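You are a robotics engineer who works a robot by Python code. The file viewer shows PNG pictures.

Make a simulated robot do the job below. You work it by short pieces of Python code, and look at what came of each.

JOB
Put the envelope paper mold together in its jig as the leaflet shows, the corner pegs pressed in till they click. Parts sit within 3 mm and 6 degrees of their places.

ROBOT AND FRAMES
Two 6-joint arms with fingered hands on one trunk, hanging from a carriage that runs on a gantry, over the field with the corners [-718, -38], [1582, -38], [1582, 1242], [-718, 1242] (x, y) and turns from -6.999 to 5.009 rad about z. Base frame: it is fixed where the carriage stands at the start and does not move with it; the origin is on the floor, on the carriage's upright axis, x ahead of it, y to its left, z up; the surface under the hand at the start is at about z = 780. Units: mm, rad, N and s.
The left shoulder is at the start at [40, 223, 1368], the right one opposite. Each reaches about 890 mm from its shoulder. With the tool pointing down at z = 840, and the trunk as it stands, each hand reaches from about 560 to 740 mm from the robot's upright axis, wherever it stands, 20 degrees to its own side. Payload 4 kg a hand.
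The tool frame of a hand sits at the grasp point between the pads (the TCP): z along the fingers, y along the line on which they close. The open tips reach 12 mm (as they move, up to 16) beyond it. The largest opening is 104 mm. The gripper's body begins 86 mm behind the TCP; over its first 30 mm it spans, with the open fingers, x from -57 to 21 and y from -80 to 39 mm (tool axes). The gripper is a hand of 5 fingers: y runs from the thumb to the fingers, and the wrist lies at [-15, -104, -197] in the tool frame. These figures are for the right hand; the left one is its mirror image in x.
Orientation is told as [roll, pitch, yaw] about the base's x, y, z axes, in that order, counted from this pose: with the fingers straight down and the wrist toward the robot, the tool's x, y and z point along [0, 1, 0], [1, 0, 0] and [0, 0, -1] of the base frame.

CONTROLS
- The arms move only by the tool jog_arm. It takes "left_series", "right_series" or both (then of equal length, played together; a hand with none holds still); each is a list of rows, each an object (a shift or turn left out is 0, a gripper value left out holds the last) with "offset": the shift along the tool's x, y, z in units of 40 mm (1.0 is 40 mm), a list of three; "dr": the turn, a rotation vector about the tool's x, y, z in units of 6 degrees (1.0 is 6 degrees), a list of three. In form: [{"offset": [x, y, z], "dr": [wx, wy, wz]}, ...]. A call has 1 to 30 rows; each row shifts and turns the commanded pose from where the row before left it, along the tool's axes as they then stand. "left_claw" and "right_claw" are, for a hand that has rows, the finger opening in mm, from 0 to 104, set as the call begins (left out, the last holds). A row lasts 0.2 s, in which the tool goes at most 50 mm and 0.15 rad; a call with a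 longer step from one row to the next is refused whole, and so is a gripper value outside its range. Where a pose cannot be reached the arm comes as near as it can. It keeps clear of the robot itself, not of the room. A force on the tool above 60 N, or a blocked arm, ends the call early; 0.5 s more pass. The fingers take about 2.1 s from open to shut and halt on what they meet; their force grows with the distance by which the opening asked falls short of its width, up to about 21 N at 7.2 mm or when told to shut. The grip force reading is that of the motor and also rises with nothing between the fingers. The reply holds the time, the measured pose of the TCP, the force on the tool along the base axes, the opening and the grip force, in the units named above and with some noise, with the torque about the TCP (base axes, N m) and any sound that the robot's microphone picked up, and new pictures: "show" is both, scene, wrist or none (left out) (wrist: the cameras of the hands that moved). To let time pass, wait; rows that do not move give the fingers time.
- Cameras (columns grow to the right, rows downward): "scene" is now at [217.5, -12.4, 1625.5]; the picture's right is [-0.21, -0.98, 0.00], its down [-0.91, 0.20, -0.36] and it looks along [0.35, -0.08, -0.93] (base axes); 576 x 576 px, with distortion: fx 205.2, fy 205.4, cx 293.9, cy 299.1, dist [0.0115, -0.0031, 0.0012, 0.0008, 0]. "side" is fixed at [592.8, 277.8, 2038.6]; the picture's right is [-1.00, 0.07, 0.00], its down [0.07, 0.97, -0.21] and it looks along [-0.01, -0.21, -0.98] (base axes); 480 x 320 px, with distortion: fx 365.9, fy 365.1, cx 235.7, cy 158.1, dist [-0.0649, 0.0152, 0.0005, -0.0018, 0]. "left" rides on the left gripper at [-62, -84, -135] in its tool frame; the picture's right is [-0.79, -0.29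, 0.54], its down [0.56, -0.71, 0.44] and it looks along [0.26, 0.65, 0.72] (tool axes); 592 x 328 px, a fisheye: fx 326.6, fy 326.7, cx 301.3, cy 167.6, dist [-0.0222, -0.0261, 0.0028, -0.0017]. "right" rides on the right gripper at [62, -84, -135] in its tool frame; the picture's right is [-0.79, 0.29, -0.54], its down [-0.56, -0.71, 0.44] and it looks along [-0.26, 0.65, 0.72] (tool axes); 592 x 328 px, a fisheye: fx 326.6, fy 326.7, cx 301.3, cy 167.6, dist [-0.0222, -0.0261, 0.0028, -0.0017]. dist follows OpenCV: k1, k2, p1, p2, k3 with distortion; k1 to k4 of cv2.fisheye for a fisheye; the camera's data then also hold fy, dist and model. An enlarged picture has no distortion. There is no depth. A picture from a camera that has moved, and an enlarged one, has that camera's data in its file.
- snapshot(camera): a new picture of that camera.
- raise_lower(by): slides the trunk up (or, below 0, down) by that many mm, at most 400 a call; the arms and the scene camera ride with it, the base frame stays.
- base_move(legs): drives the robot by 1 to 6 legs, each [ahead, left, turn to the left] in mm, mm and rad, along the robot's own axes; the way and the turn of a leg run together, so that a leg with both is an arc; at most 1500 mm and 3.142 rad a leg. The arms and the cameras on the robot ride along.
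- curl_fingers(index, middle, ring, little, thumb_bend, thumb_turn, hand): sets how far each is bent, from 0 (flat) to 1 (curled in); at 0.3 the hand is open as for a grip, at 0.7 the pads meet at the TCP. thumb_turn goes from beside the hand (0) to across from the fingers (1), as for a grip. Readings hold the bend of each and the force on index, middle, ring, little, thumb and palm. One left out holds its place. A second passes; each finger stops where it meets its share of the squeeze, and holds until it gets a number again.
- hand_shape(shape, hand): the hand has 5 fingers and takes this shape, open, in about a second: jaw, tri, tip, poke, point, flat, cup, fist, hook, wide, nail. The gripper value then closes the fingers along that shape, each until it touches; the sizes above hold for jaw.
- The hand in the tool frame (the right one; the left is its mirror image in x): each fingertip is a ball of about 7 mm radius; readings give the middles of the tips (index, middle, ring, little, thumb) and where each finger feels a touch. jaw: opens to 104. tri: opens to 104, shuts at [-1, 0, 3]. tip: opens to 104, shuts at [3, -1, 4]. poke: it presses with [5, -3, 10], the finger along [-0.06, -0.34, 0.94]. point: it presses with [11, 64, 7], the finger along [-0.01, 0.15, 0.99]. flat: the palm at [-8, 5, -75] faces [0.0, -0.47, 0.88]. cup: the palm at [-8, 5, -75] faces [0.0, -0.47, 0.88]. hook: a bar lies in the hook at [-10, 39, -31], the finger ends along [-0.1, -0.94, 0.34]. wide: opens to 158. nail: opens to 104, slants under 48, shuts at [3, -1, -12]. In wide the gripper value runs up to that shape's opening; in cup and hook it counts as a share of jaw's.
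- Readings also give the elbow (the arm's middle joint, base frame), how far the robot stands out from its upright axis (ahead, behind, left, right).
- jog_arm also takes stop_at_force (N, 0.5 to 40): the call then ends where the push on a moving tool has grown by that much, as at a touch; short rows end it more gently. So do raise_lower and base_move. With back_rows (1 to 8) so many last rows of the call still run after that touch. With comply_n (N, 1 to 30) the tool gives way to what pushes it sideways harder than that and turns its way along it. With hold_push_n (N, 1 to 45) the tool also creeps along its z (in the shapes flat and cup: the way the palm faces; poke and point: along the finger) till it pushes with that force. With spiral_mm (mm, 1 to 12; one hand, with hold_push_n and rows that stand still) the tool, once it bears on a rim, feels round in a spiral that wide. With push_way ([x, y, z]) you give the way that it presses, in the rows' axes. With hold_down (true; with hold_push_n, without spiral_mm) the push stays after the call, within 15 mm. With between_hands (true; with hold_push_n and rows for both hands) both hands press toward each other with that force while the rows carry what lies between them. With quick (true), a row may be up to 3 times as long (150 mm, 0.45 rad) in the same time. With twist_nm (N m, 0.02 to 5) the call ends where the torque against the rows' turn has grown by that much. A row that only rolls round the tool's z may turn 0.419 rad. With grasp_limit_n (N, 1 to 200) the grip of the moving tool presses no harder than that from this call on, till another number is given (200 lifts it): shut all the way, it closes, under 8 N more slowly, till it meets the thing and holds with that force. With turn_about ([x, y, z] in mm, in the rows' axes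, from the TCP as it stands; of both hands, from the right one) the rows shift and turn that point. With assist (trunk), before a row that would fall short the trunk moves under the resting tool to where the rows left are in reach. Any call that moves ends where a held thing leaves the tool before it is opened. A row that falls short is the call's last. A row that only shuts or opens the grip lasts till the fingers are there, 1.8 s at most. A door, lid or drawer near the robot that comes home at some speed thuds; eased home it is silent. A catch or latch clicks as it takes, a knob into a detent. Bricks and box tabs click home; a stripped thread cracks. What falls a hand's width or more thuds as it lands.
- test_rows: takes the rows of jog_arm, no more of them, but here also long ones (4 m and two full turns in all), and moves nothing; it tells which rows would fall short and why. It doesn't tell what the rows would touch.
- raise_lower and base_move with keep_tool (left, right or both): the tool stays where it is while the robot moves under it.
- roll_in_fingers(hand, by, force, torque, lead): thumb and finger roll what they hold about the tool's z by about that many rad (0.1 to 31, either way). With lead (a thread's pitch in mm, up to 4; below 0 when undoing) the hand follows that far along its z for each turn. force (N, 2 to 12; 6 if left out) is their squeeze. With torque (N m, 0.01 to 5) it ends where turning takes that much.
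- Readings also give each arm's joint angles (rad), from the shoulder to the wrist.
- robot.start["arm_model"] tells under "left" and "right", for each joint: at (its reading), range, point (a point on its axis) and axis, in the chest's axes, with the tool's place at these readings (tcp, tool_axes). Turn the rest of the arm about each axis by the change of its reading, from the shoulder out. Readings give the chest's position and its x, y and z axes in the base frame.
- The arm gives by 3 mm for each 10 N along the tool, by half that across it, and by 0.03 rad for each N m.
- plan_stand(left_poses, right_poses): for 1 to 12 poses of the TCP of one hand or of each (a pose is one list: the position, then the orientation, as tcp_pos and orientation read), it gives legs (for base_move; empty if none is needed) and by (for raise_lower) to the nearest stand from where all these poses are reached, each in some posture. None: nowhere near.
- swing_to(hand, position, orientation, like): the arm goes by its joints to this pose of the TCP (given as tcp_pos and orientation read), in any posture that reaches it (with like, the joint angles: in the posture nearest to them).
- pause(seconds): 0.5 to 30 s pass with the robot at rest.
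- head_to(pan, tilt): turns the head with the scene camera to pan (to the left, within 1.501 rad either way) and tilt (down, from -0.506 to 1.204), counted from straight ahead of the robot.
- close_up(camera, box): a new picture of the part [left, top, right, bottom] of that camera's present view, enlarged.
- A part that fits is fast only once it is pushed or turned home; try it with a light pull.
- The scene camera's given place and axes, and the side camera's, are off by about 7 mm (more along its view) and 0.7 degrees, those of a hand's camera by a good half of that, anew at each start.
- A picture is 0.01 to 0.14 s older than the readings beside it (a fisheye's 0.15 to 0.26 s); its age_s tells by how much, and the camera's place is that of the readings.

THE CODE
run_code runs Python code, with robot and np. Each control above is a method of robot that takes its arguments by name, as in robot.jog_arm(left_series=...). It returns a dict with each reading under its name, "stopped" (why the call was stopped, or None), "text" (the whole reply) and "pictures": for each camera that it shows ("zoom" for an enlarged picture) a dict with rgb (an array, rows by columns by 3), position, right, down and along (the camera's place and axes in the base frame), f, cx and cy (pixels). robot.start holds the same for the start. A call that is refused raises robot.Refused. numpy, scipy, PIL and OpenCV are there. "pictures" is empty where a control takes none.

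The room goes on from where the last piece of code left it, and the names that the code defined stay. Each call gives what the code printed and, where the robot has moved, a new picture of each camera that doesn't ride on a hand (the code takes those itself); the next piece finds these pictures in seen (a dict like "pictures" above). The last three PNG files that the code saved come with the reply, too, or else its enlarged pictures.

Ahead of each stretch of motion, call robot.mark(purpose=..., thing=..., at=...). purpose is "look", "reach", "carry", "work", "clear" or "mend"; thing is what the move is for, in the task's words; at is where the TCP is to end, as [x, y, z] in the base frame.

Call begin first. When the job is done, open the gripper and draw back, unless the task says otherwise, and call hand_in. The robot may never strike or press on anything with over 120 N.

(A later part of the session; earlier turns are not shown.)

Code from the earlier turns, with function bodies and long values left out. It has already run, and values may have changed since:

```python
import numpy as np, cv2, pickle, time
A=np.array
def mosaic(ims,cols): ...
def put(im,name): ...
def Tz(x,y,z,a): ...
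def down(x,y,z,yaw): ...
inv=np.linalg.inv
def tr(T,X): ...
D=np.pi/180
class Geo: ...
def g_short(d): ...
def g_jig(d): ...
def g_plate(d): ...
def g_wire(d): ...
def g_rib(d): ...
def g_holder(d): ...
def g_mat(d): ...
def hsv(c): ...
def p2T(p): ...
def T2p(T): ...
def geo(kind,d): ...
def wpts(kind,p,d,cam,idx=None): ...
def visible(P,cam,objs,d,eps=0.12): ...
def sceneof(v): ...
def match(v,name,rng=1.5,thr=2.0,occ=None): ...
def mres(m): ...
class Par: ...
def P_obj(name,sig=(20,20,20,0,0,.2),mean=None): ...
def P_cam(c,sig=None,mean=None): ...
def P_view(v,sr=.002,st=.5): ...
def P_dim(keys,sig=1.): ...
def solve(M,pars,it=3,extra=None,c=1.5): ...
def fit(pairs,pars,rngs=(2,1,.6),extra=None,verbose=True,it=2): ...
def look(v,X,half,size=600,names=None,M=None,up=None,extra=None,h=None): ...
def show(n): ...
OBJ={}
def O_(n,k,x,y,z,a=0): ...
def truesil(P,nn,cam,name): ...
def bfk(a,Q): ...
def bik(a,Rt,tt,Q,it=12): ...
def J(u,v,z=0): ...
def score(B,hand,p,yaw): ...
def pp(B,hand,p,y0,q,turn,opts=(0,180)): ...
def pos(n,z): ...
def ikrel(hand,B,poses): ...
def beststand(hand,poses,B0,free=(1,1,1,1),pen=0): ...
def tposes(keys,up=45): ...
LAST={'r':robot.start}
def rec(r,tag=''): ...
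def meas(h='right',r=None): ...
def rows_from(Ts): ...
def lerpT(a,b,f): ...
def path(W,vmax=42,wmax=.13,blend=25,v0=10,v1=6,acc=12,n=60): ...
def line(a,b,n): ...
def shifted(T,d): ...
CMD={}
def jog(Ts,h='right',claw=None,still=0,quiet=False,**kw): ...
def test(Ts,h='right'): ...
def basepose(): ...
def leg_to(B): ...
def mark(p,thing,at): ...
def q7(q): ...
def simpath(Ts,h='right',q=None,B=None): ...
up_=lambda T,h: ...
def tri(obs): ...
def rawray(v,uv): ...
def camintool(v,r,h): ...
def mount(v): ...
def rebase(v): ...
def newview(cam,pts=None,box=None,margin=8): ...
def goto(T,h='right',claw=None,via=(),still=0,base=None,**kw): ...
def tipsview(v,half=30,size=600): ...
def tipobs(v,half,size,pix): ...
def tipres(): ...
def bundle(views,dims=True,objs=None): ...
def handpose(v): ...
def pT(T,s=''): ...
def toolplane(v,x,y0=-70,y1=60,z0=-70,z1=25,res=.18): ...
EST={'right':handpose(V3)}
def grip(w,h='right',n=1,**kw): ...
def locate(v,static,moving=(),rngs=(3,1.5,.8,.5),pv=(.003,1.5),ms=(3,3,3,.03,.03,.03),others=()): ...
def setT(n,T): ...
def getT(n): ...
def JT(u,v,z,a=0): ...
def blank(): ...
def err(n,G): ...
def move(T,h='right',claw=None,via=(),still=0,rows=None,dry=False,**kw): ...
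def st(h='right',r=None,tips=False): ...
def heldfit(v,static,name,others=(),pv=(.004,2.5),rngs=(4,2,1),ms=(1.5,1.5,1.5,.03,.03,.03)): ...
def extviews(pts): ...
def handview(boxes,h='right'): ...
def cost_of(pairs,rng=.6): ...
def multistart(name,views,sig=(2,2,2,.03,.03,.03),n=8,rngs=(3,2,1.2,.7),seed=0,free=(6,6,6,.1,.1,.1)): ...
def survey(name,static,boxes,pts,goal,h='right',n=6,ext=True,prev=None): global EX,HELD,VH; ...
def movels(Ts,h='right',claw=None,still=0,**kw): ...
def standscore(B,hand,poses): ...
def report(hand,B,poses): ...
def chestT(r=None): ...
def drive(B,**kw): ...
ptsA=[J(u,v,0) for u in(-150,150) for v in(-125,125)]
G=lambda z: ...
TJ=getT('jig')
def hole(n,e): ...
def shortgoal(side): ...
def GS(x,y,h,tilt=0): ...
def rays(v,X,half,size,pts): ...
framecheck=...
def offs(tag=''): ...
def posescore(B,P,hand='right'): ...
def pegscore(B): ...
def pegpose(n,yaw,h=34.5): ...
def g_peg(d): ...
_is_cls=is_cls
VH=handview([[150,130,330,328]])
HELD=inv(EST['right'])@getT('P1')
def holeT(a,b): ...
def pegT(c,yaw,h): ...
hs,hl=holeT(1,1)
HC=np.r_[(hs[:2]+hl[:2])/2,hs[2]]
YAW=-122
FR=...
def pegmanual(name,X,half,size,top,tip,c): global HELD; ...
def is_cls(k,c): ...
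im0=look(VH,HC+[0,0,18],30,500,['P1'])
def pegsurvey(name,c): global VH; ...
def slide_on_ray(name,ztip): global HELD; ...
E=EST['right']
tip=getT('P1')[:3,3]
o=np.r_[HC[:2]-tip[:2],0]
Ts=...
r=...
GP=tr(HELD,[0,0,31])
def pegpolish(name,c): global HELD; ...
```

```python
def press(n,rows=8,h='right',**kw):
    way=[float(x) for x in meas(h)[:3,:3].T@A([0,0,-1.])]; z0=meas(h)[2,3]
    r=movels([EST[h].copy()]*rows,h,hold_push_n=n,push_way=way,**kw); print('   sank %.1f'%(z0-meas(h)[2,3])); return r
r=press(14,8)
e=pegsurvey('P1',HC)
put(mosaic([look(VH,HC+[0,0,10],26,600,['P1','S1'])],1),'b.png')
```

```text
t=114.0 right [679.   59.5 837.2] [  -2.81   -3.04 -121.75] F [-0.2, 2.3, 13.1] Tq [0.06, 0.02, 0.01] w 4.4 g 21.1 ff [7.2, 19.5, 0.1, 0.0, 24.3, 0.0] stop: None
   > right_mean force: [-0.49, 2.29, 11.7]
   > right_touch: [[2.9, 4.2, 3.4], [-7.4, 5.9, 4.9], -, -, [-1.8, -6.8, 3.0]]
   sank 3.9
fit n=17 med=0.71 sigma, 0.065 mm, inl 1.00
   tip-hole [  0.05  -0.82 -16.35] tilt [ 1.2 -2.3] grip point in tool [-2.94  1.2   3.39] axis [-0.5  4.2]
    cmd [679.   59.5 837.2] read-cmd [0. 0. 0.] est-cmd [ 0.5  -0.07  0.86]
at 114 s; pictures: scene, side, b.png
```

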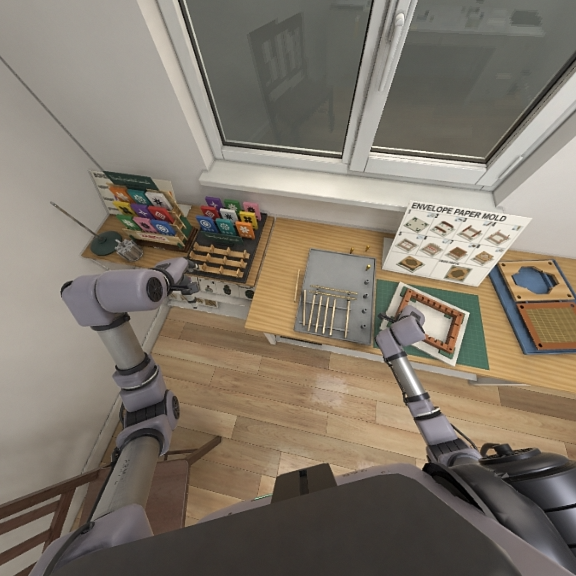

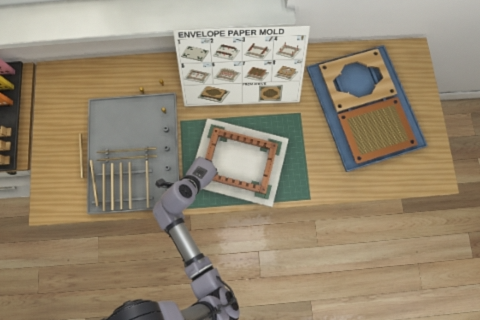

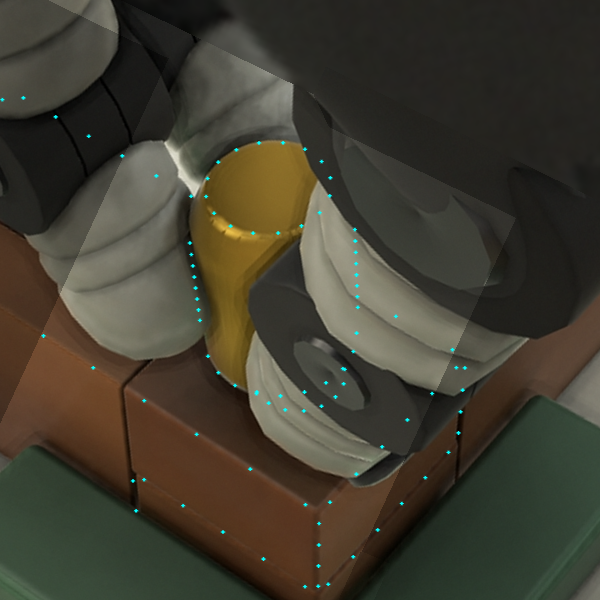

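```python
def press(n,rows=8,h='right',shift=(0,0,0),**kw):
    way=[float(x) for x in meas(h)[:3,:3].T@A([0,0,-1.])]; z0=meas(h)[2,3]; E=EST[h]
    r=movels([shifted(E,A(shift)*.5)]+[shifted(E,shift)]*(rows-1),h,hold_push_n=n,push_way=way,**kw); print('   sank %.1f'%(z0-meas(h)[2,3])); return r
r=press(24,8,shift=(-.3,1.3,0))
e=pegsurvey('P1',HC)
put(mosaic([look(VH,HC+[0,0,10],26,600,['P1','S1'])],1),'b.png')
```

```text
t=116.0 right [679.6  60.3 831.8] [  -2.58   -3.09 -121.7 ] F [0.0, 5.1, 21.6] Tq [0.01, -0.03, 0.01] w 4.4 g 21.2 ff [12.2, 17.7, 0.1, 0.0, 27.5, 0.0] stop: None
   > right_mean force: [0.01, 4.82, 22.38]
   > right_touch: [[5.2, 4.4, 4.7], [-7.0, 6.1, 4.2], -, -, [-2.2, -6.9, 3.6]]
   > heard: snap
   sank 5.4
fit n=11 med=0.73 sigma, 0.073 mm, inl 1.00
   tip-hole [ -0.54  -2.2  -22.43] tilt [1.3 0.4] grip point in tool [-2.75  1.38  3.05] axis [-1.6  2. ]
    cmd [679.6  60.3 831.8] read-cmd [0. 0. 0.] est-cmd [-0.73 -0.54 -0.14]
at 116 s; pictures: scene, side, b.png
```

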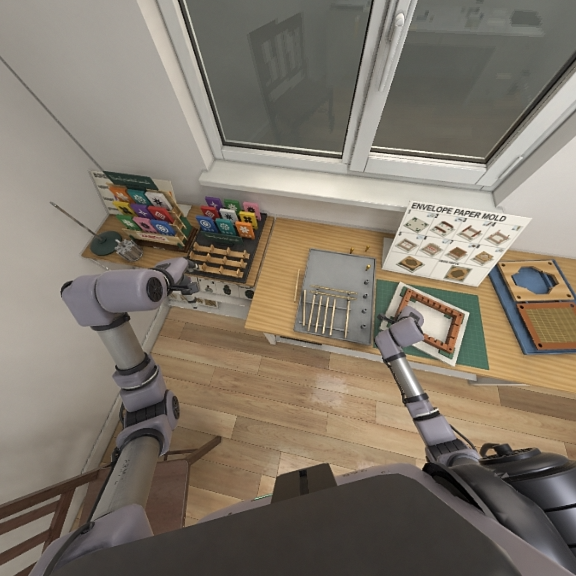

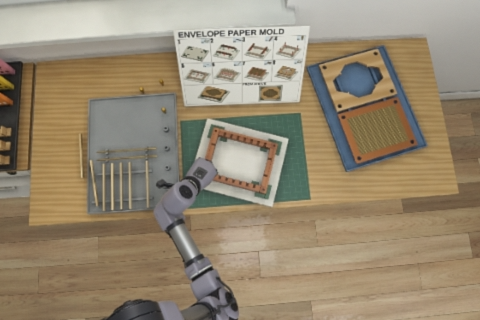

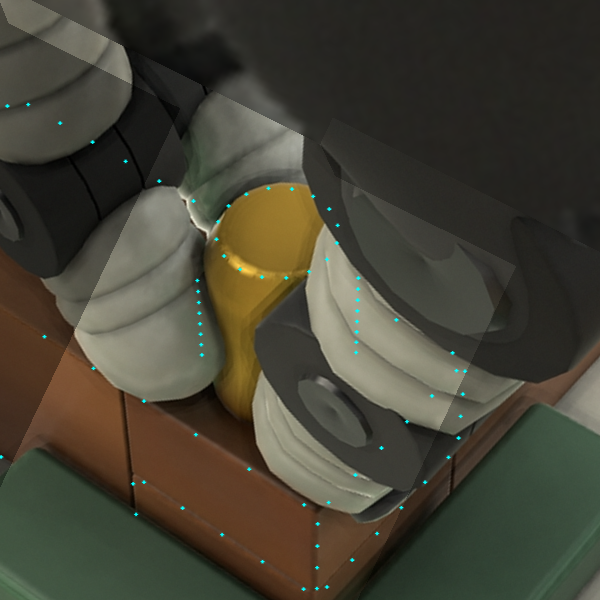

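```python
E=EST['right']
r=movels([shifted(E,[0,0,2]),shifted(E,[0,0,4]),shifted(E,[0,0,5.5])],still=2); blank()
```

```text
t=117.0 right [679.7  60.8 832.1] [  -2.58   -2.86 -121.64] F [-0.2, 1.0, 9.3] Tq [-0.02, 0.08, -0.02] w 3.4 g 21.3 ff [9.9, 17.5, 0.1, 0.1, 21.5, 0.0] stop: None
   > right_mean force: [-0.58, 0.13, 8.02]
   > right_touch: [[3.0, 5.9, 2.9], [-7.3, 6.1, 4.9], -, -, [-2.9, -6.2, 3.2]]
at 117 s; pictures: scene, side, z.png
```

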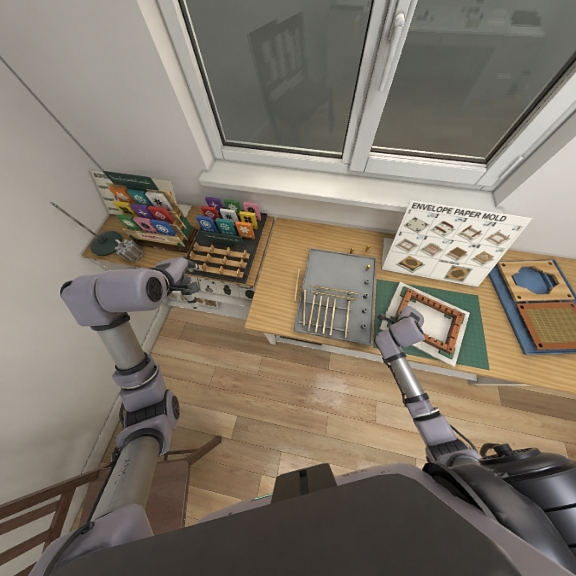

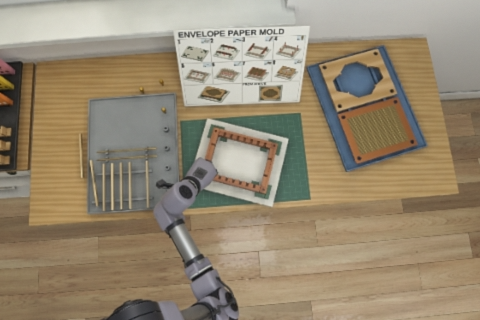

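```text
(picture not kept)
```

```python
E=EST['right']
r=movels([shifted(E,[0,0,2.5]),shifted(E,[0,0,4.7])],still=3)
VH=handview([[60,60,330,328]]); fit([(VH,k) for k in('jig','plate')],P_view(VH,.003,2),rngs=(3,2,1,.6)); im0=look(VH,HC+[0,0,5],30,500,['S1','L1'])
CMD['right']=meas(); EST['right']=meas()
mark('clear','first peg',up_(EST['right'],40))
r=grip(28); CMD['right']=meas(); EST['right']=meas()
setT('P1',Tz(HC[0],HC[1],HC[2]-21.5,0))
PEGOFF=A([-2.0,1.3])
Tpk=pegpose('P2',-105,34.3); Tpre=up_(Tpk,26)
E=EST['right']; via=[up_(E,45),up_(Tpre,26)]
if move(Tpre,via=via,dry=True,blend=22):
    mark('reach','second peg',Tpk)
    r=move(Tpre,via=via,blend=22,v1=2,acc=9,still=3)
    VH=handview([[100,60,330,328]]); M=locate(VH,['h4','P3','P4','P2'],rngs=(4,2,1,.5),pv=(.002,2)); EST['right']=handpose(VH); offs()
    EX=extviews(ptsA)
    for w,pw in EX: fit([(w,k) for k in('jig','plate')],P_view(w,*pw),rngs=(3,2,1),verbose=False)
    framecheck(['L1','L2','S2','S1'],[w for w,_ in EX])
    fit([(w,'P1') for w,_ in EX],P_obj('P1',(1,1,2,0,0,0)),rngs=(1.5,1,.6)); print(OBJ['P1'][1][:3]-holeT(1,1)[0])
    put(mosaic([im0,look(VH,OBJ['P2'][1][:3]+[0,0,20],30,500,['P2']),look(EX[0][0],HC,40,500)],3),'b.png')
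```

```text
t=118.1 right [678.6  62.8 832.7] [  -2.52   -2.64 -121.75] F [0.8, -2.5, 1.7] Tq [-0.01, 0.01, 0.03] w 3.7 g 20.9 ff [10.7, 15.5, 0.1, 0.0, 20.3, 0.0] stop: None
   > right_mean force: [0.35, -1.96, 2.09]
   > right_touch: [[2.6, 4.9, 3.0], [-7.1, 6.5, 3.9], -, -, [-2.2, -4.6, 3.3]]
fit n=18 med=0.36 sigma, 0.023 mm, inl 0.94
t=119.8 right [679.   62.4 832.9] [  -2.52   -2.64 -121.75] F [0.2, -0.5, 0.7] Tq [-0.05, 0.05, 0.01] w 30.0 g 0.1 ff [1.2, 0.1, 0.0, 0.0, 0.0, 0.0] stop: None
   > right_mean force: [0.46, -0.55, 1.79]
   > right_touch: [[11.3, 24.3, 11.6], -, -, -, -]
   tips [[7.8, 23.4, 4.5], [-9.5, 21.3, 3.3], [-25.9, -7.0, -55.8], [-42.4, -9.4, -62.0], [0.0, -23.2, 3.1]] chest [957.9, 560.9, 1367.7]
sim ok True min margin 0.58 min sv 0.313 max step 0.14 end [ 0.51  0.18  0.94 -0.25 -0.92  0.72] sv end 0.31
12 rows: every row is in reach
t=123.4 right [ 805.8 -179.   846.6] [  -0.11   -0.06 -105.25] F [0.0, 0.2, -0.1] Tq [0.0, -0.04, 0.02] w 28.2 g 0.1 ff [0.0, 0.2, 0.1, 0.1, 0.0, 0.1] stop: None
   > right_mean force: [-0.46, -0.13, -0.19]
fit n=156 med=0.89 sigma, 0.062 mm, inl 0.99
   matches [('right', 'P3', 63), ('right', 'P4', 61), ('right', 'P2', 32)] d [ 0.003  0.     0.001  0.096 -0.282  0.439]
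   hand vis [ 805.73 -179.91  846.6 ] [  -0.05   -0.2  -105.22]
   hand read [ 805.8 -179.   846.6] [  -0.11   -0.06 -105.25]
    cmd [ 805.64 -178.75  847.14] read-cmd [ 0.16 -0.25 -0.54] est-cmd [ 0.09 -1.16 -0.53]
   error of L1 xyz [-0.05  0.64 -0.78] rx ry rz [ 0.48 -0.07  0.07]
   error of L2 xyz [ 0.63  0.46 -0.89] rx ry rz [ 0.29 -0.02 -0.22]
   error of S2 xyz [ 0.54  0.6  -0.68] rx ry rz [-0.22  0.07  0.01]
   error of S1 xyz [-0.53  0.36 -0.55] rx ry rz [-0.12  0.    0.18]
fit n=26 med=0.52 sigma, 0.169 mm, inl 0.88
[ -0.072   0.325 -21.852]
at 123 s; pictures: scene, side, b.png
```

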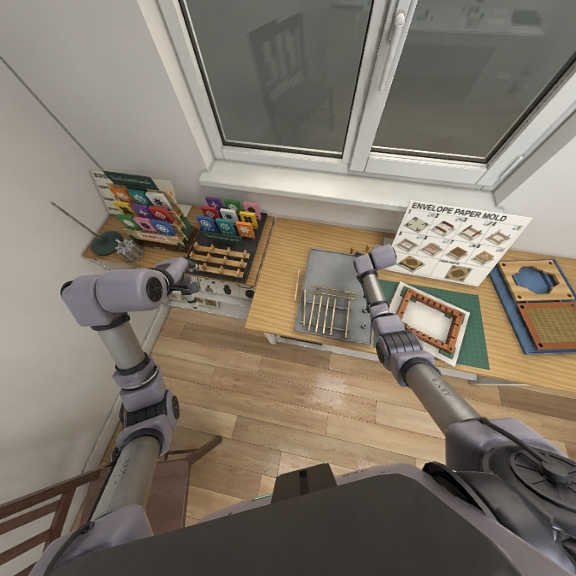

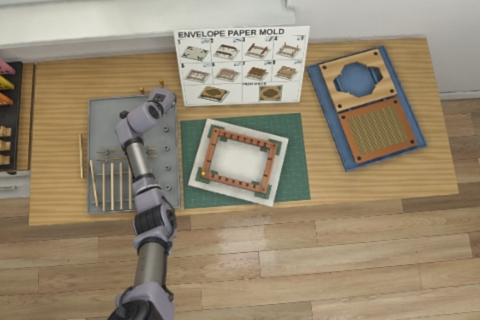

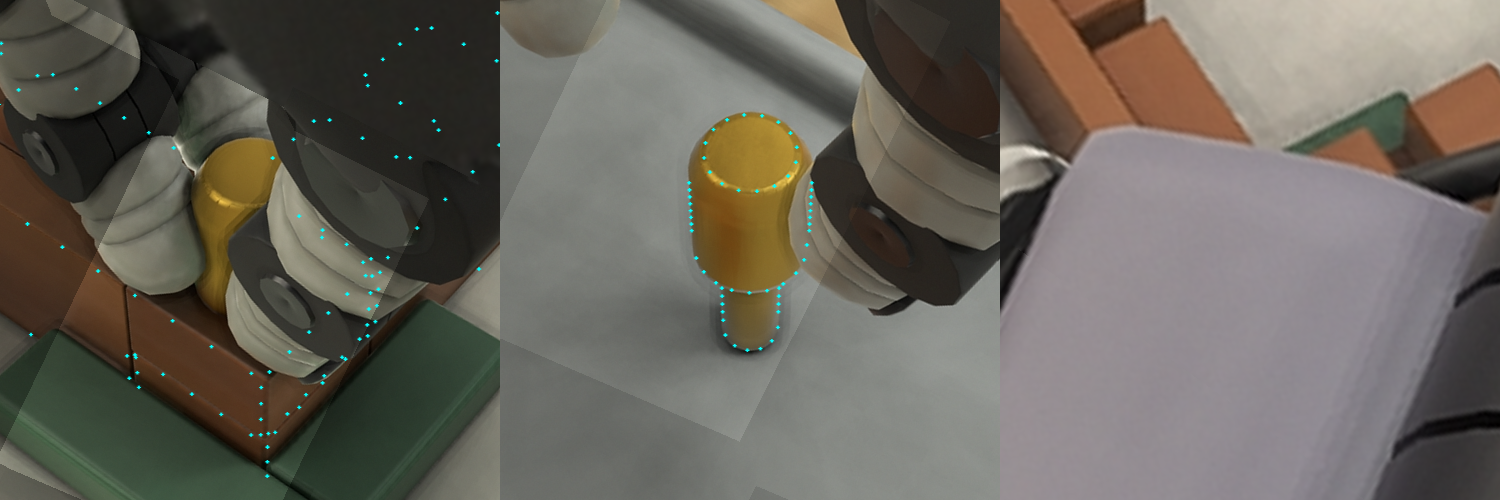

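```python
def settle_est(w=.5):
    """blend the seen offset with none: the arm tends back to its command on slow moves"""
    EST['right'][:3,3]=CMD['right'][:3,3]+w*(EST['right'][:3,3]-CMD['right'][:3,3])
def pickpeg(name,yaw,static,h=35.0):
    global VH,HELD
    Tpk=pegpose(name,yaw,h); settle_est()
    r=move(Tpk,via=[up_(Tpk,16)],vmax=6,blend=5,v1=2,still=3)
    VH=handview([[120,100,330,328]]); M=locate(VH,static+[name],rngs=(3,1.5,1,.5),pv=(.002,2)); EST['right']=handpose(VH); offs()
    q=tr(inv(EST['right']),OBJ[name][1][:3]+[0,0,31]); print('peg in tool',q)
    if np.abs(q[:2]-PEGOFF).max()>4: return False
    if np.abs(q[:2]-PEGOFF).max()>1.3 or abs(q[2]-(h-31))>1.3: move(Tpk,rows=1)
    grip(0); HELD=inv(EST['right'])@getT(name); HELD[:2,3]+=GP[:2]-tr(HELD,[0,0,31])[:2]; return True
GP=A([-2.6,1.3,4.3])
if pickpeg('P2',-105,['h4','P3','P4']):
    hs,hl=holeT(1,-1); print(hs,hl); HC=hs.copy(); YAW=-120
    Th=pegT(HC,YAW,7); via=[up_(EST['right'],58),up_(Th,22)]
    if move(Th,via=via,dry=True,blend=22):
        mark('carry','second peg',pegT(HC,YAW,-20))
        r=move(Th,via=via,blend=22,v0=6,v1=2,acc=9,still=3)
        e=pegsurvey('P2',HC)
        put(mosaic([look(VH,HC+[0,0,18],30,600,['P2','S1']),look(VH,HC+[0,0,3],12,600)],2),'b.png')
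```

```text
t=125.1 right [ 805.1 -179.2  823.4] [   0.34    0.06 -104.74] F [-0.1, 0.1, -0.5] Tq [0.02, 0.0, 0.01] w 28.2 g 0.0 ff [0.1, 0.1, 0.0, 0.1, 0.1, 0.0] stop: None
   > right_mean force: [-0.08, -0.19, -0.01]
fit n=100 med=0.70 sigma, 0.053 mm, inl 1.00
   matches [('right', 'P3', 22), ('right', 'P4', 35), ('right', 'P2', 43)] d [ 0.001  0.003  0.001 -0.843  0.322  0.718]
   hand vis [ 805.11 -179.52  822.58] [   0.31   -0.11 -104.82]
   hand read [ 805.1 -179.2  823.4] [   0.34    0.06 -104.74]
    cmd [ 805.6  -178.17  822.1 ] read-cmd [-0.5  -1.03  1.3 ] est-cmd [-0.48 -1.35  0.47]
peg in tool [-1.717  0.402  4.732]
t=126.8 right [ 804.9 -179.   823. ] [   0.34    0.06 -104.74] F [-0.6, -0.2, 0.5] Tq [-0.03, 0.03, 0.0] w 5.7 g 14.5 ff [7.2, 6.9, 0.0, 0.0, 13.9, 0.1] stop: None
   > right_mean force: [0.16, -0.12, 0.01]
   > right_touch: [[3.3, 6.6, 4.3], [-6.8, 6.2, 5.1], -, -, [0.0, -6.2, 3.6]]
   tips [[6.0, 9.6, 4.0], [-9.3, 9.1, 4.5], [-26.0, -7.0, -59.6], [-41.9, -9.3, -65.4], [-0.1, -10.3, 1.7]] chest [958.0, 561.1, 1367.7]
[624.989 -87.442 820.482] [623.339 -88.265 807.115]
sim ok True min margin 0.57 min sv 0.267 max step 0.14 end [ 0.06  0.52  1.44 -0.   -1.12  1.  ] sv end 0.43
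11 rows: every row is in reach
t=130.2 right [627.9 -86.9 861.3] [   0.29    0.06 -119.86] F [-0.2, 0.0, -0.4] Tq [0.0, 0.01, -0.03] w 5.0 g 20.8 ff [10.4, 10.7, 0.1, 0.0, 18.9, 0.0] stop: None
   > right_mean force: [0.09, -0.07, -0.4]
   > right_touch: [[3.1, 6.1, 4.1], [-6.7, 7.2, 3.8], -, -, [-0.2, -6.1, 2.7]]
fit n=37 med=1.10 sigma, 0.097 mm, inl 1.00
   tip-hole [1.99 2.37 5.65] tilt [-1.5 -3.5] grip point in tool [-2.14  1.52  4.48] axis [0.5 3.7]
    cmd [628.36 -86.24 862.75] read-cmd [-0.46 -0.66 -1.45] est-cmd [ 0.39 -0.45 -1.2 ]
at 130 s; pictures: scene, side, b.png
```

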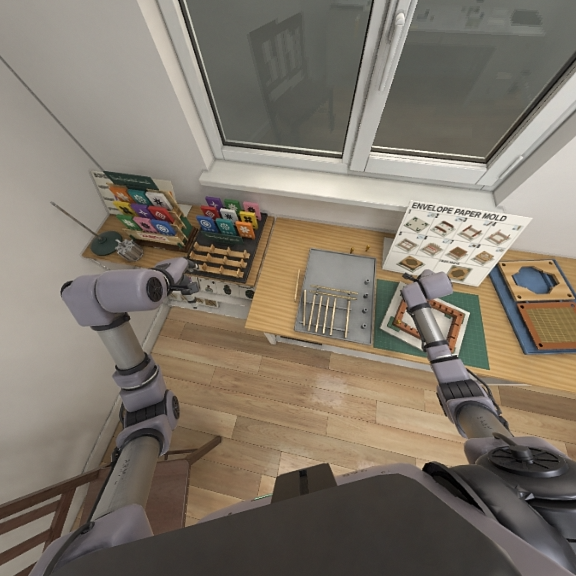

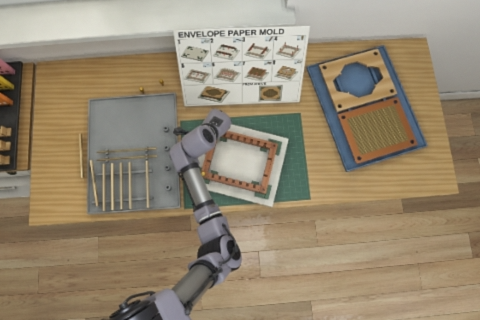

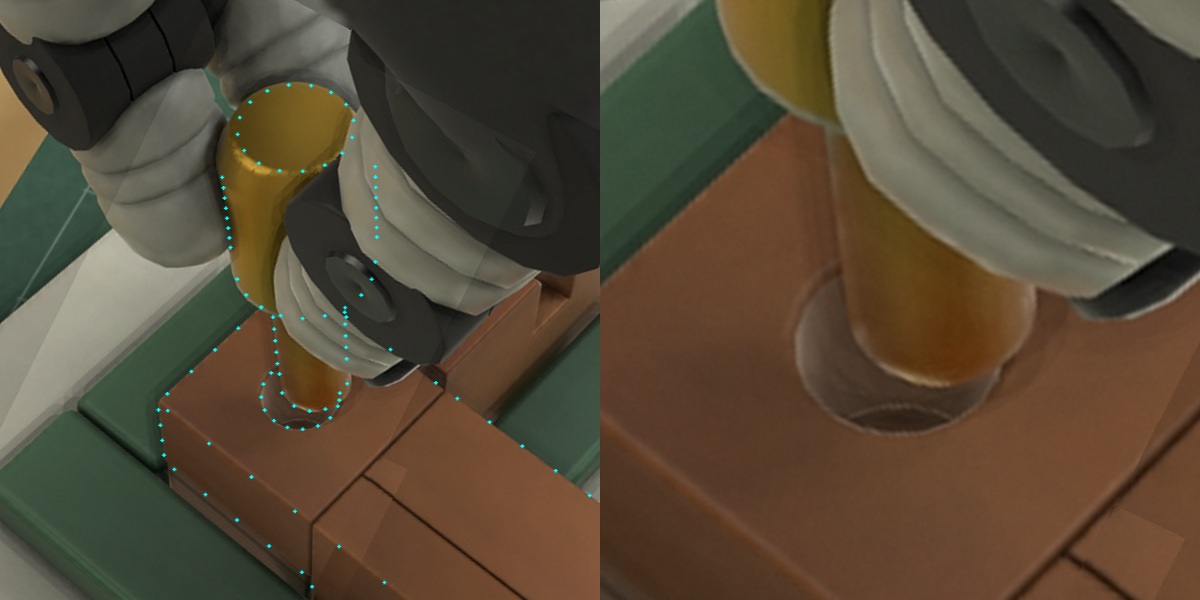

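```python
r=move(pegT(HC,YAW,2.8),vmax=4,still=3)
e=pegsurvey('P2',HC); im0=look(VH,HC+[0,0,3],12,500)
def feed(name,hs,hl):
    global r
    d=np.r_[(hl-hs)[:2],0]*.75
    Ts=[pegT(hs,YAW,max(1.5,getT(name)[2,3]-hs[2]-.7))]+[pegT(hs+d*f,YAW,h) for h,f in((0,0),(-2,0),(-5,0),(-8,.3),(-10.5,.8),(-12,1),(-13.5,1),(-15,1),(-16.5,1),(-18,1))]
    r=movels(Ts,still=2,stop_at_force=7)
    if r['stopped']: r=rec(robot.pause(seconds=.5)); st()
    return pegsurvey(name,hs)
if np.linalg.norm(e[:2])<1.5:
    mark('work','second peg',pegT(HC,YAW,-21.5))
    e=feed('P2',hs,hl)
put(mosaic([im0,look(VH,HC+[0,0,10],26,500,['P2','S1'])],2),'b.png')
```

```text
t=131.1 right [627.5 -87.6 858.1] [   0.57   -3.5  -120.32] F [-0.1, 0.7, 0.3] Tq [-0.03, 0.0, 0.02] w 5.0 g 20.4 ff [10.5, 10.8, 0.0, 0.1, 18.9, 0.1] stop: None
   > right_mean force: [0.27, -0.02, -0.26]
   > right_touch: [[3.3, 6.2, 4.2], [-6.6, 5.6, 4.3], -, -, [-0.7, -6.4, 3.2]]
fit n=33 med=0.91 sigma, 0.090 mm, inl 1.00
   tip-hole [-0.19 -0.29  3.77] tilt [-0.2 -0.6] grip point in tool [-1.98  1.5   4.14] axis [0.6 4.3]
    cmd [627.31 -86.48 859.87] read-cmd [ 0.19 -1.12 -1.77] est-cmd [-0.07 -1.05 -0.57]
t=134.1 right [625.  -86.9 841. ] [   0.69   -4.53 -119.75] F [-1.4, 0.5, 0.7] Tq [-0.04, 0.11, -0.01] w 3.5 g 21.3 ff [9.8, 13.6, 0.1, 0.0, 17.4, 0.0] stop: stopped in row 13 (right hand): the force on the tool changed by as much as was asked; the commanded pose now lies on the row's line, as far along as the tool got
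   > right_mean force: [-1.04, 0.61, 6.89]
   > right_touch: [[3.5, 5.8, 6.2], [-6.9, 6.3, 9.9], -, -, [0.1, -4.8, 2.1]]
   > stopped in row 13 (right hand): the force on the tool changed by as much as was asked; the commanded pose now lies on the row's line, as far along as the tool got
t=134.6 right [625.1 -87.  841.1] [   0.69   -4.53 -119.75] F [-2.1, 0.0, 2.0] Tq [-0.01, 0.04, -0.02] w 3.2 g 20.8 ff [10.3, 14.0, 0.0, 0.1, 17.1, 0.1] stop: None
   > right_mean force: [-1.71, 0.81, 0.8]
   > right_touch: [[3.2, 5.0, 5.8], [-7.1, 5.9, 9.5], -, -, [-0.3, -4.1, 1.7]]
fit n=9 med=0.66 sigma, 0.149 mm, inl 1.00
   tip-hole [ -0.09   0.5  -13.41] tilt [-3.2 -1.4] grip point in tool [-2.36  1.5   4.1 ] axis [-1.5  7.3]
    cmd [625.  -86.9 841. ] read-cmd [ 0.1 -0.1  0.1] est-cmd [ 1.05 -0.39  1.01]
at 135 s; pictures: scene, side, b.png
```

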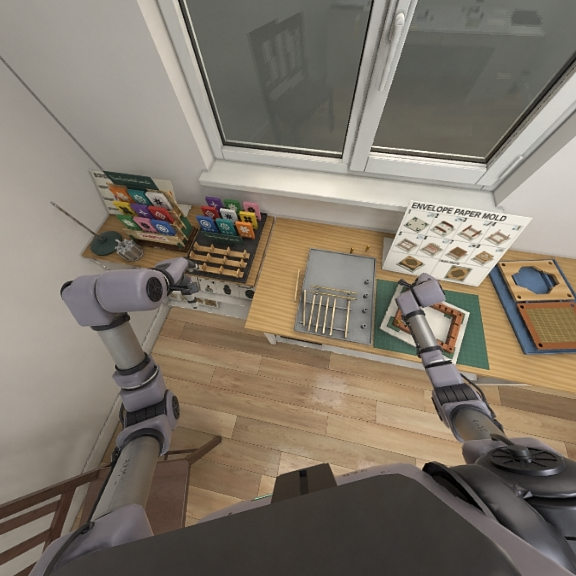

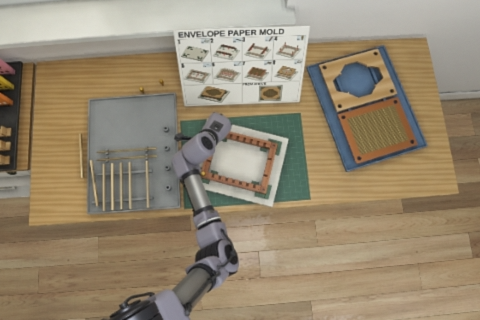

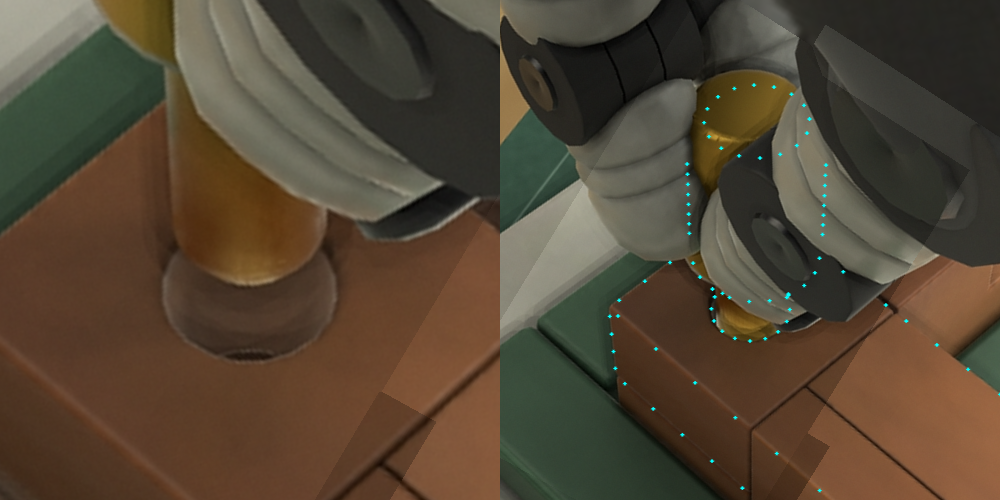

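```python
EX=extviews(ptsA)
for w,pw in EX: fit([(w,k) for k in('jig','plate')],P_view(w,*pw),rngs=(3,2,1),verbose=False)
pars=P_view(VH,.003,2)+sum([P_obj(n,(1,1,.2,0,0,.01)) for n in('L1','L2','S1','S2')],[])
M=fit([(v,n) for v in[VH]+[w for w,_ in EX] for n in FR],pars,rngs=(1.2,.8,.5))
for n,g in(('L1',JT(0,79,0)),('L2',JT(0,-79,0,180)),('S2',JT(-104,0,0,90)),('S1',JT(104,0,0,-90))): err(n,g)
hs,hl=holeT(1,-1); print(hs,hl); EST['right']=handpose(VH); pT(EST['right'])
print(LAST['r']['right_fingertips'])
put(mosaic([look(VH,hs+[0,0,12],20,750,extra=[hs,hs+[0,0,28]]),look(EX[1][0],hs+[0,0,12],45,750),],2),'b.png')
```

```text
fit n=1161 med=0.37 sigma, 0.080 mm, inl 0.94
   error of L1 xyz [-0.03  0.39 -0.81] rx ry rz [ 0.48 -0.07 -0.01]
   error of L2 xyz [-0.52  0.11 -0.8 ] rx ry rz [ 0.29 -0.02  0.18]
   error of S2 xyz [ 0.57  0.21 -0.69] rx ry rz [-0.22  0.07  0.36]
   error of S1 xyz [-0.51  0.38 -0.53] rx ry rz [-0.12  0.    0.17]
[624.991 -87.457 820.503] [624.776 -87.623 807.207]
 [626.07 -87.31 842.05] [   0.6    -4.45 -119.77]
[[6.1, 6.2, 3.6], [-10.6, 8.1, 3.9], [-26.2, -5.1, -66.1], [-42.9, -6.6, -71.6], [-0.9, -5.9, 0.5]]
at 135 s; pictures: b.png
```

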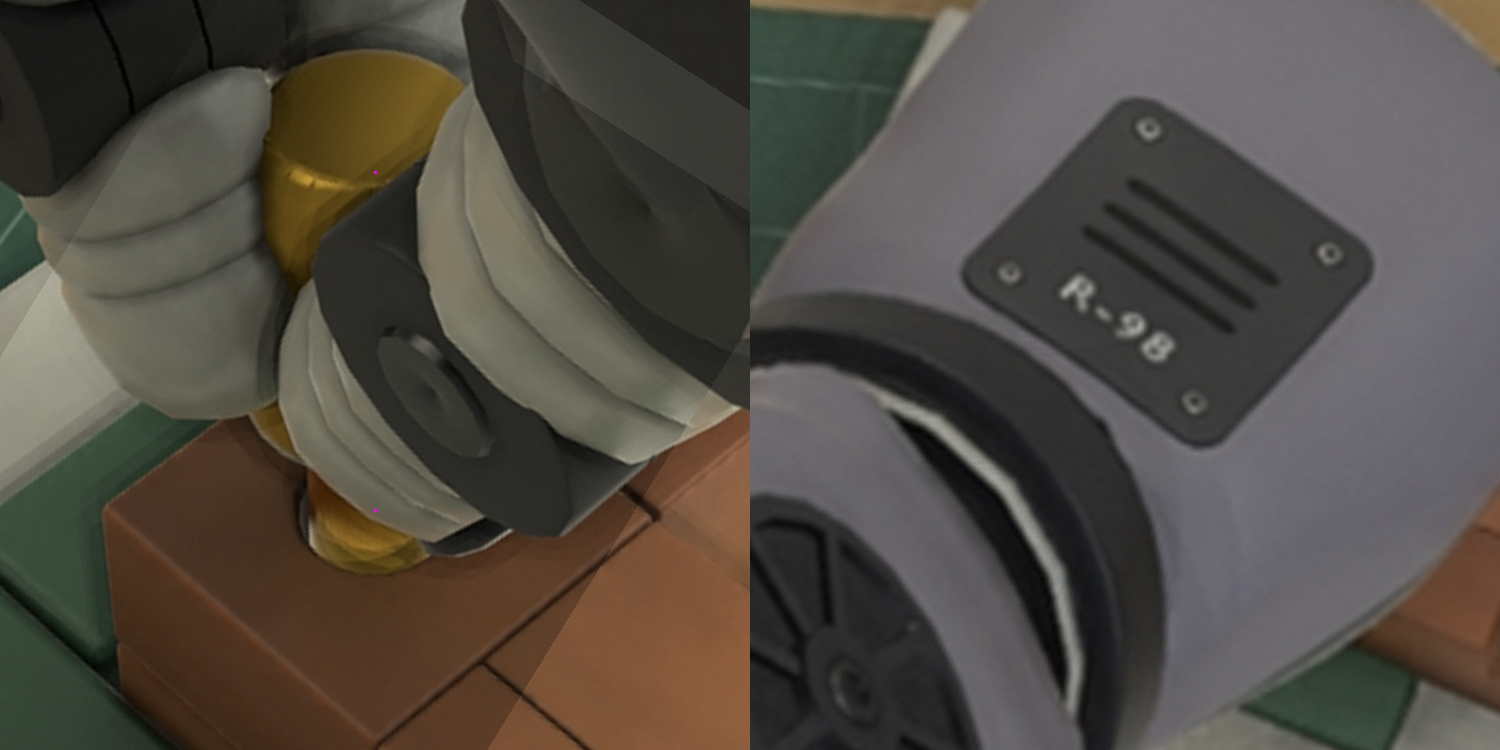

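```python
HC=hs.copy()
def axispose(c,yaw,htip,h=35.0):
    T=down(c[0],c[1],c[2]+htip+h,yaw*D); T[:3,3]-=T[:3,:2]@PEGOFF; return T
Tn=axispose(HC,YAW,-13); pT(Tn)
mark('mend','second peg',Tn)
r=movels([EST['right'].copy()]+line(EST['right'],Tn,3)[1:],claw=26,still=3)
VH=handview([[60,60,330,328]]); fit([(VH,k) for k in FR],P_view(VH,.003,2),rngs=(3,2,1,.6)); EST['right']=handpose(VH); offs()
def peginhole(name,c,d0,views):
    best=None
    for d in(d0,d0-2,d0+2):
        setT(name,Tz(c[0],c[1],c[2]+d,0))
        def ex():
            T=getT(name); t=(c[2]-4-T[2,3])/T[2,2]; return ((T[:3,3]+t*T[:3,2])[:2]-c[:2])/.3
        fit([(v,name) for v in views],P_obj(name,(2,2,5,.04,.04,0)),rngs=(2,1.2,.7,.4),extra=ex,verbose=False); s=cost_of([(v,name) for v in views])
        if best is None or s>best[0]: best=(s,OBJ[name][1].copy())
    OBJ[name][1][:]=best[1]; T=getT(name); print('   score %.0f tip-hole'%best[0],(T[:3,3]-c).round(2),'tilt',(T[:2,2]/D).round(1),'grip point in tool',tr(inv(EST['right'])@T,[0,0,31]).round(2))
peginhole('P2',HC,-13,[VH])
put(mosaic([look(VH,hs+[0,0,12],22,600,['P2','S1'])],2),'b.png')
```

```text
[627.37 -87.33 842.5 ] [   0.    0. -120.]
t=137.2 right [627.1 -87.5 842.7] [   0.23    0.34 -120.26] F [-0.1, 0.5, -0.3] Tq [-0.01, -0.02, -0.02] w 26.6 g 0.1 ff [0.1, 0.1, 0.0, 0.0, 0.0, 0.0] stop: None
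   > right_mean force: [-0.01, 0.24, -0.17]
fit n=86 med=0.64 sigma, 0.047 mm, inl 1.00
    cmd [626.3  -86.92 841.46] read-cmd [ 0.8  -0.58  1.24] est-cmd [ 1.01 -0.54  1.  ]
   score 29 tip-hole [  0.67   0.34 -11.44] tilt [-3.5 -2.3] grip point in tool [-2.61  2.54  2.45]
at 137 s; pictures: scene, side, b.png
```

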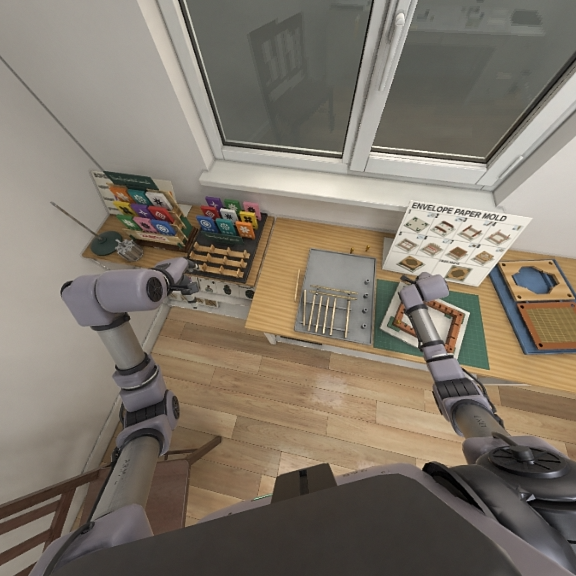

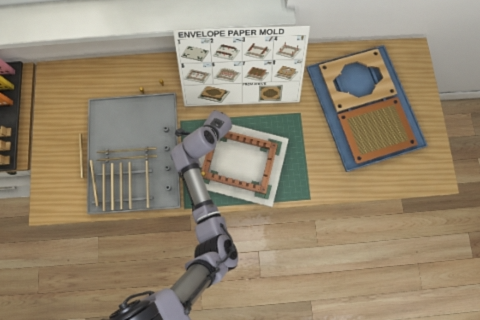

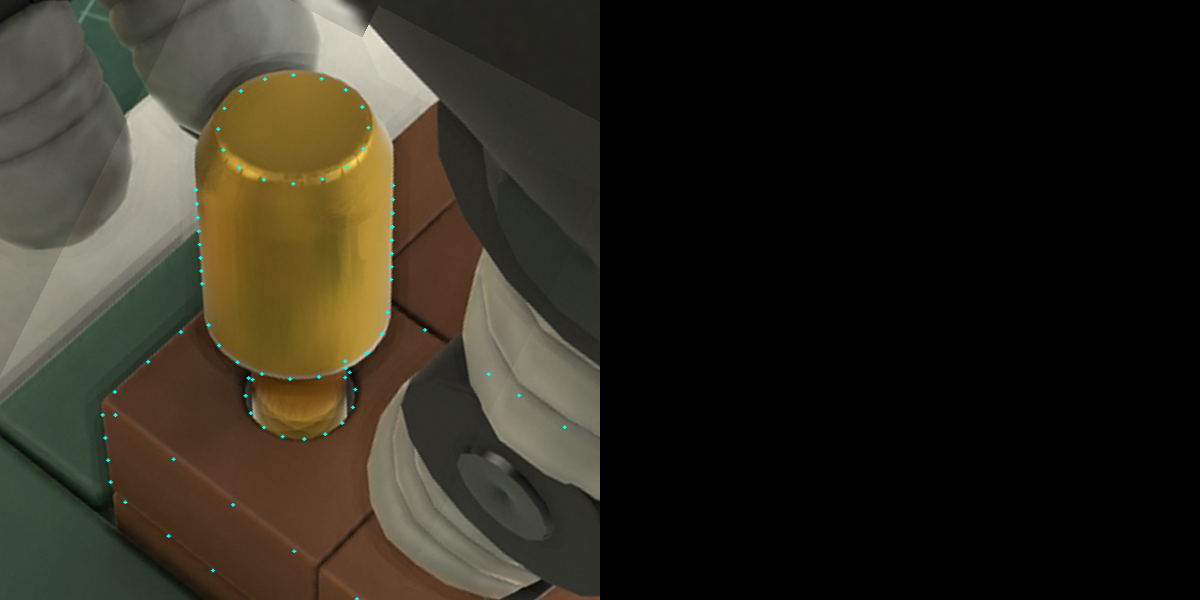

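```python
r=movels([up_(EST['right'],1.6)])
r=grip(0); HELD=inv(EST['right'])@Tz(HC[0],HC[1],HC[2]-12,0)
mark('work','second peg',pegT(HC,YAW,-21.5))
E=EST['right']
r=movels([up_(E,-z) for z in(1,2,3,4,5)],still=2,stop_at_force=5)
if r['stopped']: r=rec(robot.pause(seconds=.5)); st()
VH=handview([[60,60,330,328]]); fit([(VH,k) for k in FR],P_view(VH,.003,2),rngs=(3,2,1,.6)); EST['right']=handpose(VH); offs()
peginhole('P2',HC,-14,[VH])
put(mosaic([look(VH,hs+[0,0,12],22,600,['P2','S1'])],1),'b.png')
```

```text
t=137.6 right [626.2 -87.8 843.4] [   0.23    0.34 -120.26] F [0.1, -0.4, -0.4] Tq [0.01, -0.01, 0.02] w 26.6 g 0.1 ff [0.0, 0.0, 0.0, 0.0, 0.0, 0.0] stop: None
t=139.1 right [625.9 -87.7 843.4] [   0.23    0.34 -120.26] F [-0.3, -0.4, 0.7] Tq [-0.03, 0.0, 0.01] w 6.4 g 15.0 ff [3.9, 5.7, 0.0, 0.1, 9.1, 0.0] stop: None
   > right_mean force: [0.01, 0.02, 0.32]
   > right_touch: [[2.5, 4.2, 3.9], [-7.7, 4.7, 4.7], -, -, [-1.6, -6.4, 3.4]]
   tips [[6.1, 8.3, 3.0], [-9.5, 8.9, 3.9], [-26.0, -6.7, -57.1], [-41.8, -10.2, -63.7], [0.4, -12.6, 3.3]] chest [958.0, 561.1, 1367.7]
t=140.7 right [626.9 -86.9 842.2] [   0.11    0.23 -120.26] F [-0.7, -2.1, 0.2] Tq [-0.07, 0.03, -0.01] w 5.8 g 21.1 ff [8.8, 14.2, 0.1, 0.0, 19.0, 0.1] stop: stopped in row 5 (right hand): the force on the tool changed by as much as was asked; the commanded pose now lies on the row's line, as far along as the tool got
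   > right_touch: [[1.7, 5.0, 3.6], [-6.8, 6.0, 5.7], -, -, [-2.0, -7.4, 1.5]]
   > stopped in row 5 (right hand): the force on the tool changed by as much as was asked; the commanded pose now lies on the row's line, as far along as the tool got
t=141.2 right [627.  -86.8 842.2] [   0.11    0.23 -120.26] F [-1.3, -1.2, 0.6] Tq [-0.03, 0.03, 0.0] w 5.9 g 14.6 ff [6.4, 11.6, 0.0, 0.0, 14.0, 0.0] stop: None
   > right_mean force: [-0.91, -1.53, 0.31]
   > right_touch: [[1.8, 4.3, 4.0], [-7.4, 6.1, 3.7], -, -, [-0.6, -6.7, 2.5]]
fit n=77 med=0.51 sigma, 0.037 mm, inl 0.97
    cmd [626.9 -86.9 842.2] read-cmd [0.1 0.1 0. ] est-cmd [ 0.51 -0.6   0.64]
   score 11 tip-hole [  0.2   -0.01 -13.2 ] tilt [-1.5  1.5] grip point in tool [-3.07  0.84  4.55]
at 141 s; pictures: scene, side, b.png
```

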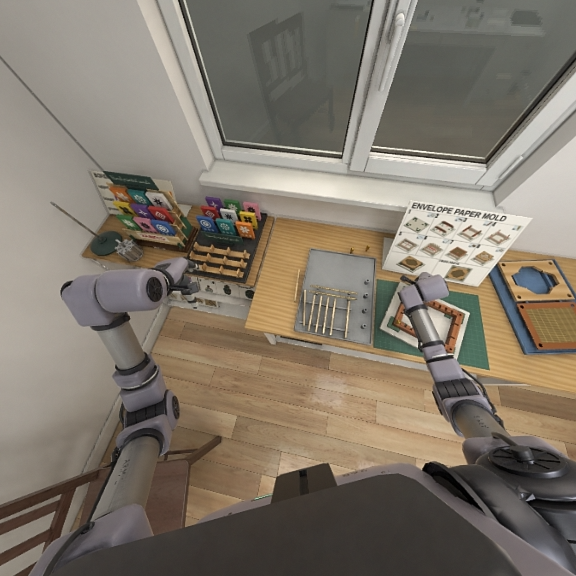

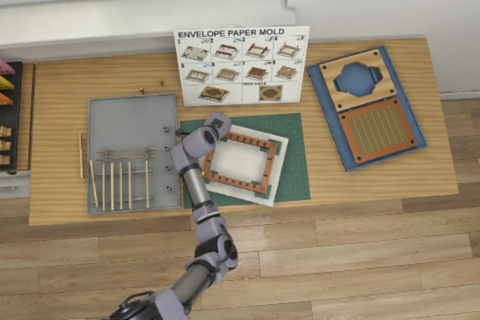

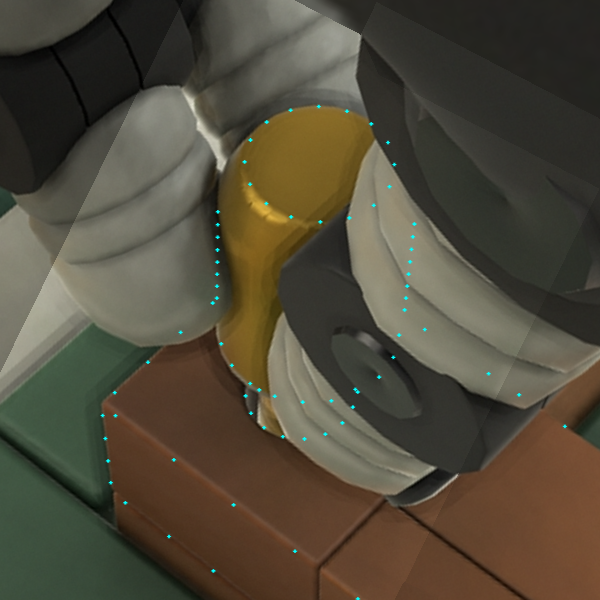

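```python
def framefit(views_ext=None,hand=True):
    global EX
    EX=extviews(ptsA)
    for w,pw in EX: fit([(w,k) for k in('jig','plate')],P_view(w,*pw),rngs=(3,2,1),verbose=False)
    pars=(P_view(VH,.003,2) if hand else [])+sum([P_view(w,*pw) for w,pw in EX],[])+sum([P_obj(n,(1,1,.2,0,0,.01)) for n in('L1','L2','S1','S2')],[])
    M=fit([(v,n) for v in([VH] if hand else [])+[w for w,_ in EX] for n in FR],pars,rngs=(1.5,1,.6,.4))
    for a in(1,-1):
        for b in(1,-1):
            s_,l_=holeT(a,b); print('   corner',a,b,'upper',tr(inv(TJ),s_).round(2),'lower-upper (base)',(l_-s_)[:2].round(2))
framefit()
put(mosaic([look(VH,hs+[0,0,-8],26,700,['S1','L2']),look(VH,J(60,-79,15),45,700,['S1','L2'])],2),'b.png')
```

```text
fit n=1180 med=0.36 sigma, 0.087 mm, inl 0.94
   corner 1 1 upper [104.27  79.56  25.47] lower-upper (base) [-0.31  0.05]
   corner 1 -1 upper [104.64 -78.44  25.46] lower-upper (base) [-0.1   0.06]
   corner -1 1 upper [-104.77   79.6    25.23] lower-upper (base) [ 0.58 -0.59]
   corner -1 -1 upper [-103.81  -78.4    25.43] lower-upper (base) [ 0.07 -0.86]
at 141 s; pictures: b.png
```

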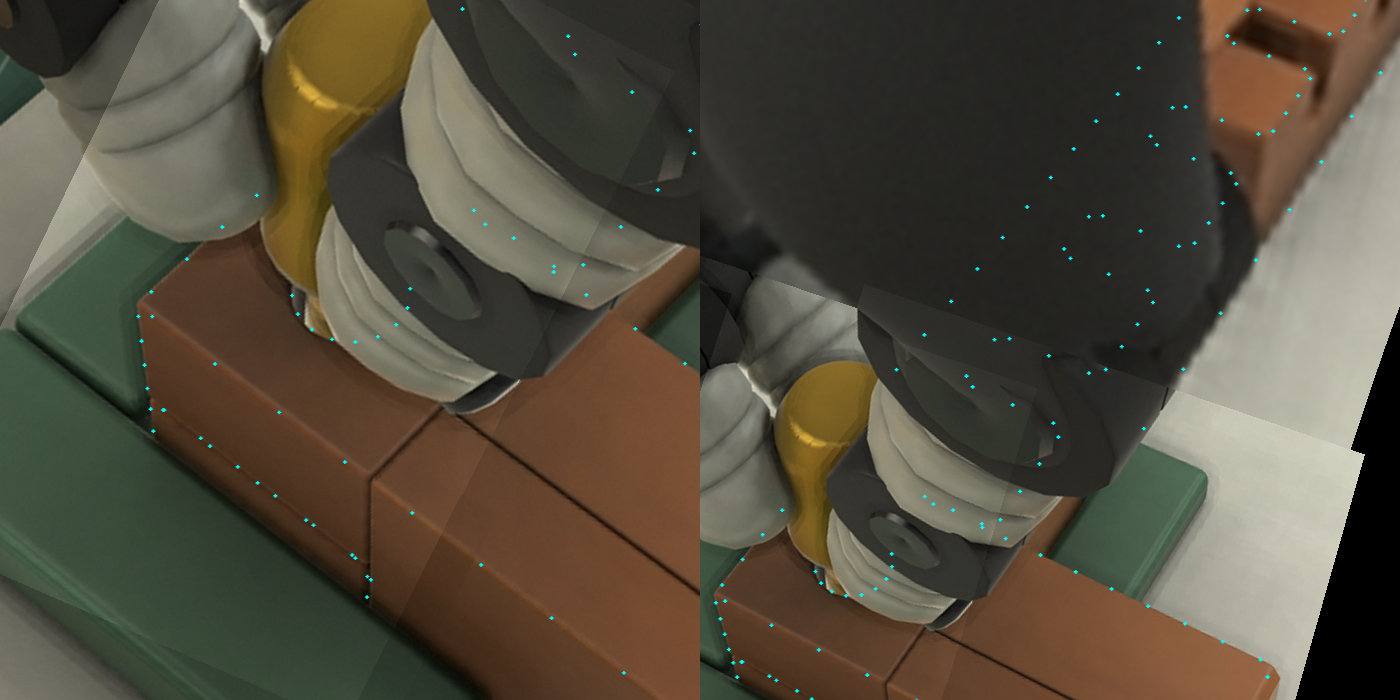

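```python
r=press(24,9,shift=(0,.3,0))
VH=handview([[60,60,330,328]]); fit([(VH,k) for k in FR],P_view(VH,.003,2),rngs=(3,2,1,.6)); EST['right']=handpose(VH); offs()
peginhole('P2',HC,-20,[VH])
put(mosaic([look(VH,hs+[0,0,8],22,600,['P2','S1'])],1),'b.png')
```

```text
t=143.2 right [626.5 -88.3 833.8] [   0.4     0.06 -119.92] F [1.0, 4.4, 23.5] Tq [0.14, 0.01, 0.02] w 5.9 g 21.1 ff [8.4, 15.2, 0.0, 0.0, 31.1, 0.1] stop: None
   > right_mean force: [0.63, 3.39, 19.76]
   > right_touch: [[1.7, 3.9, 2.8], [-7.2, 4.3, 5.4], -, -, [0.4, -8.9, 4.4]]
   > heard: snap
   sank 8.4
fit n=67 med=0.76 sigma, 0.070 mm, inl 0.97
    cmd [626.5 -88.3 833.8] read-cmd [0. 0. 0.] est-cmd [ 0.85 -1.08 -0.62]
   score 13 tip-hole [  0.16   0.02 -20.73] tilt [-0.3 -0.3] grip point in tool [-2.94 -0.35  2.39]
at 143 s; pictures: scene, side, b.png
```

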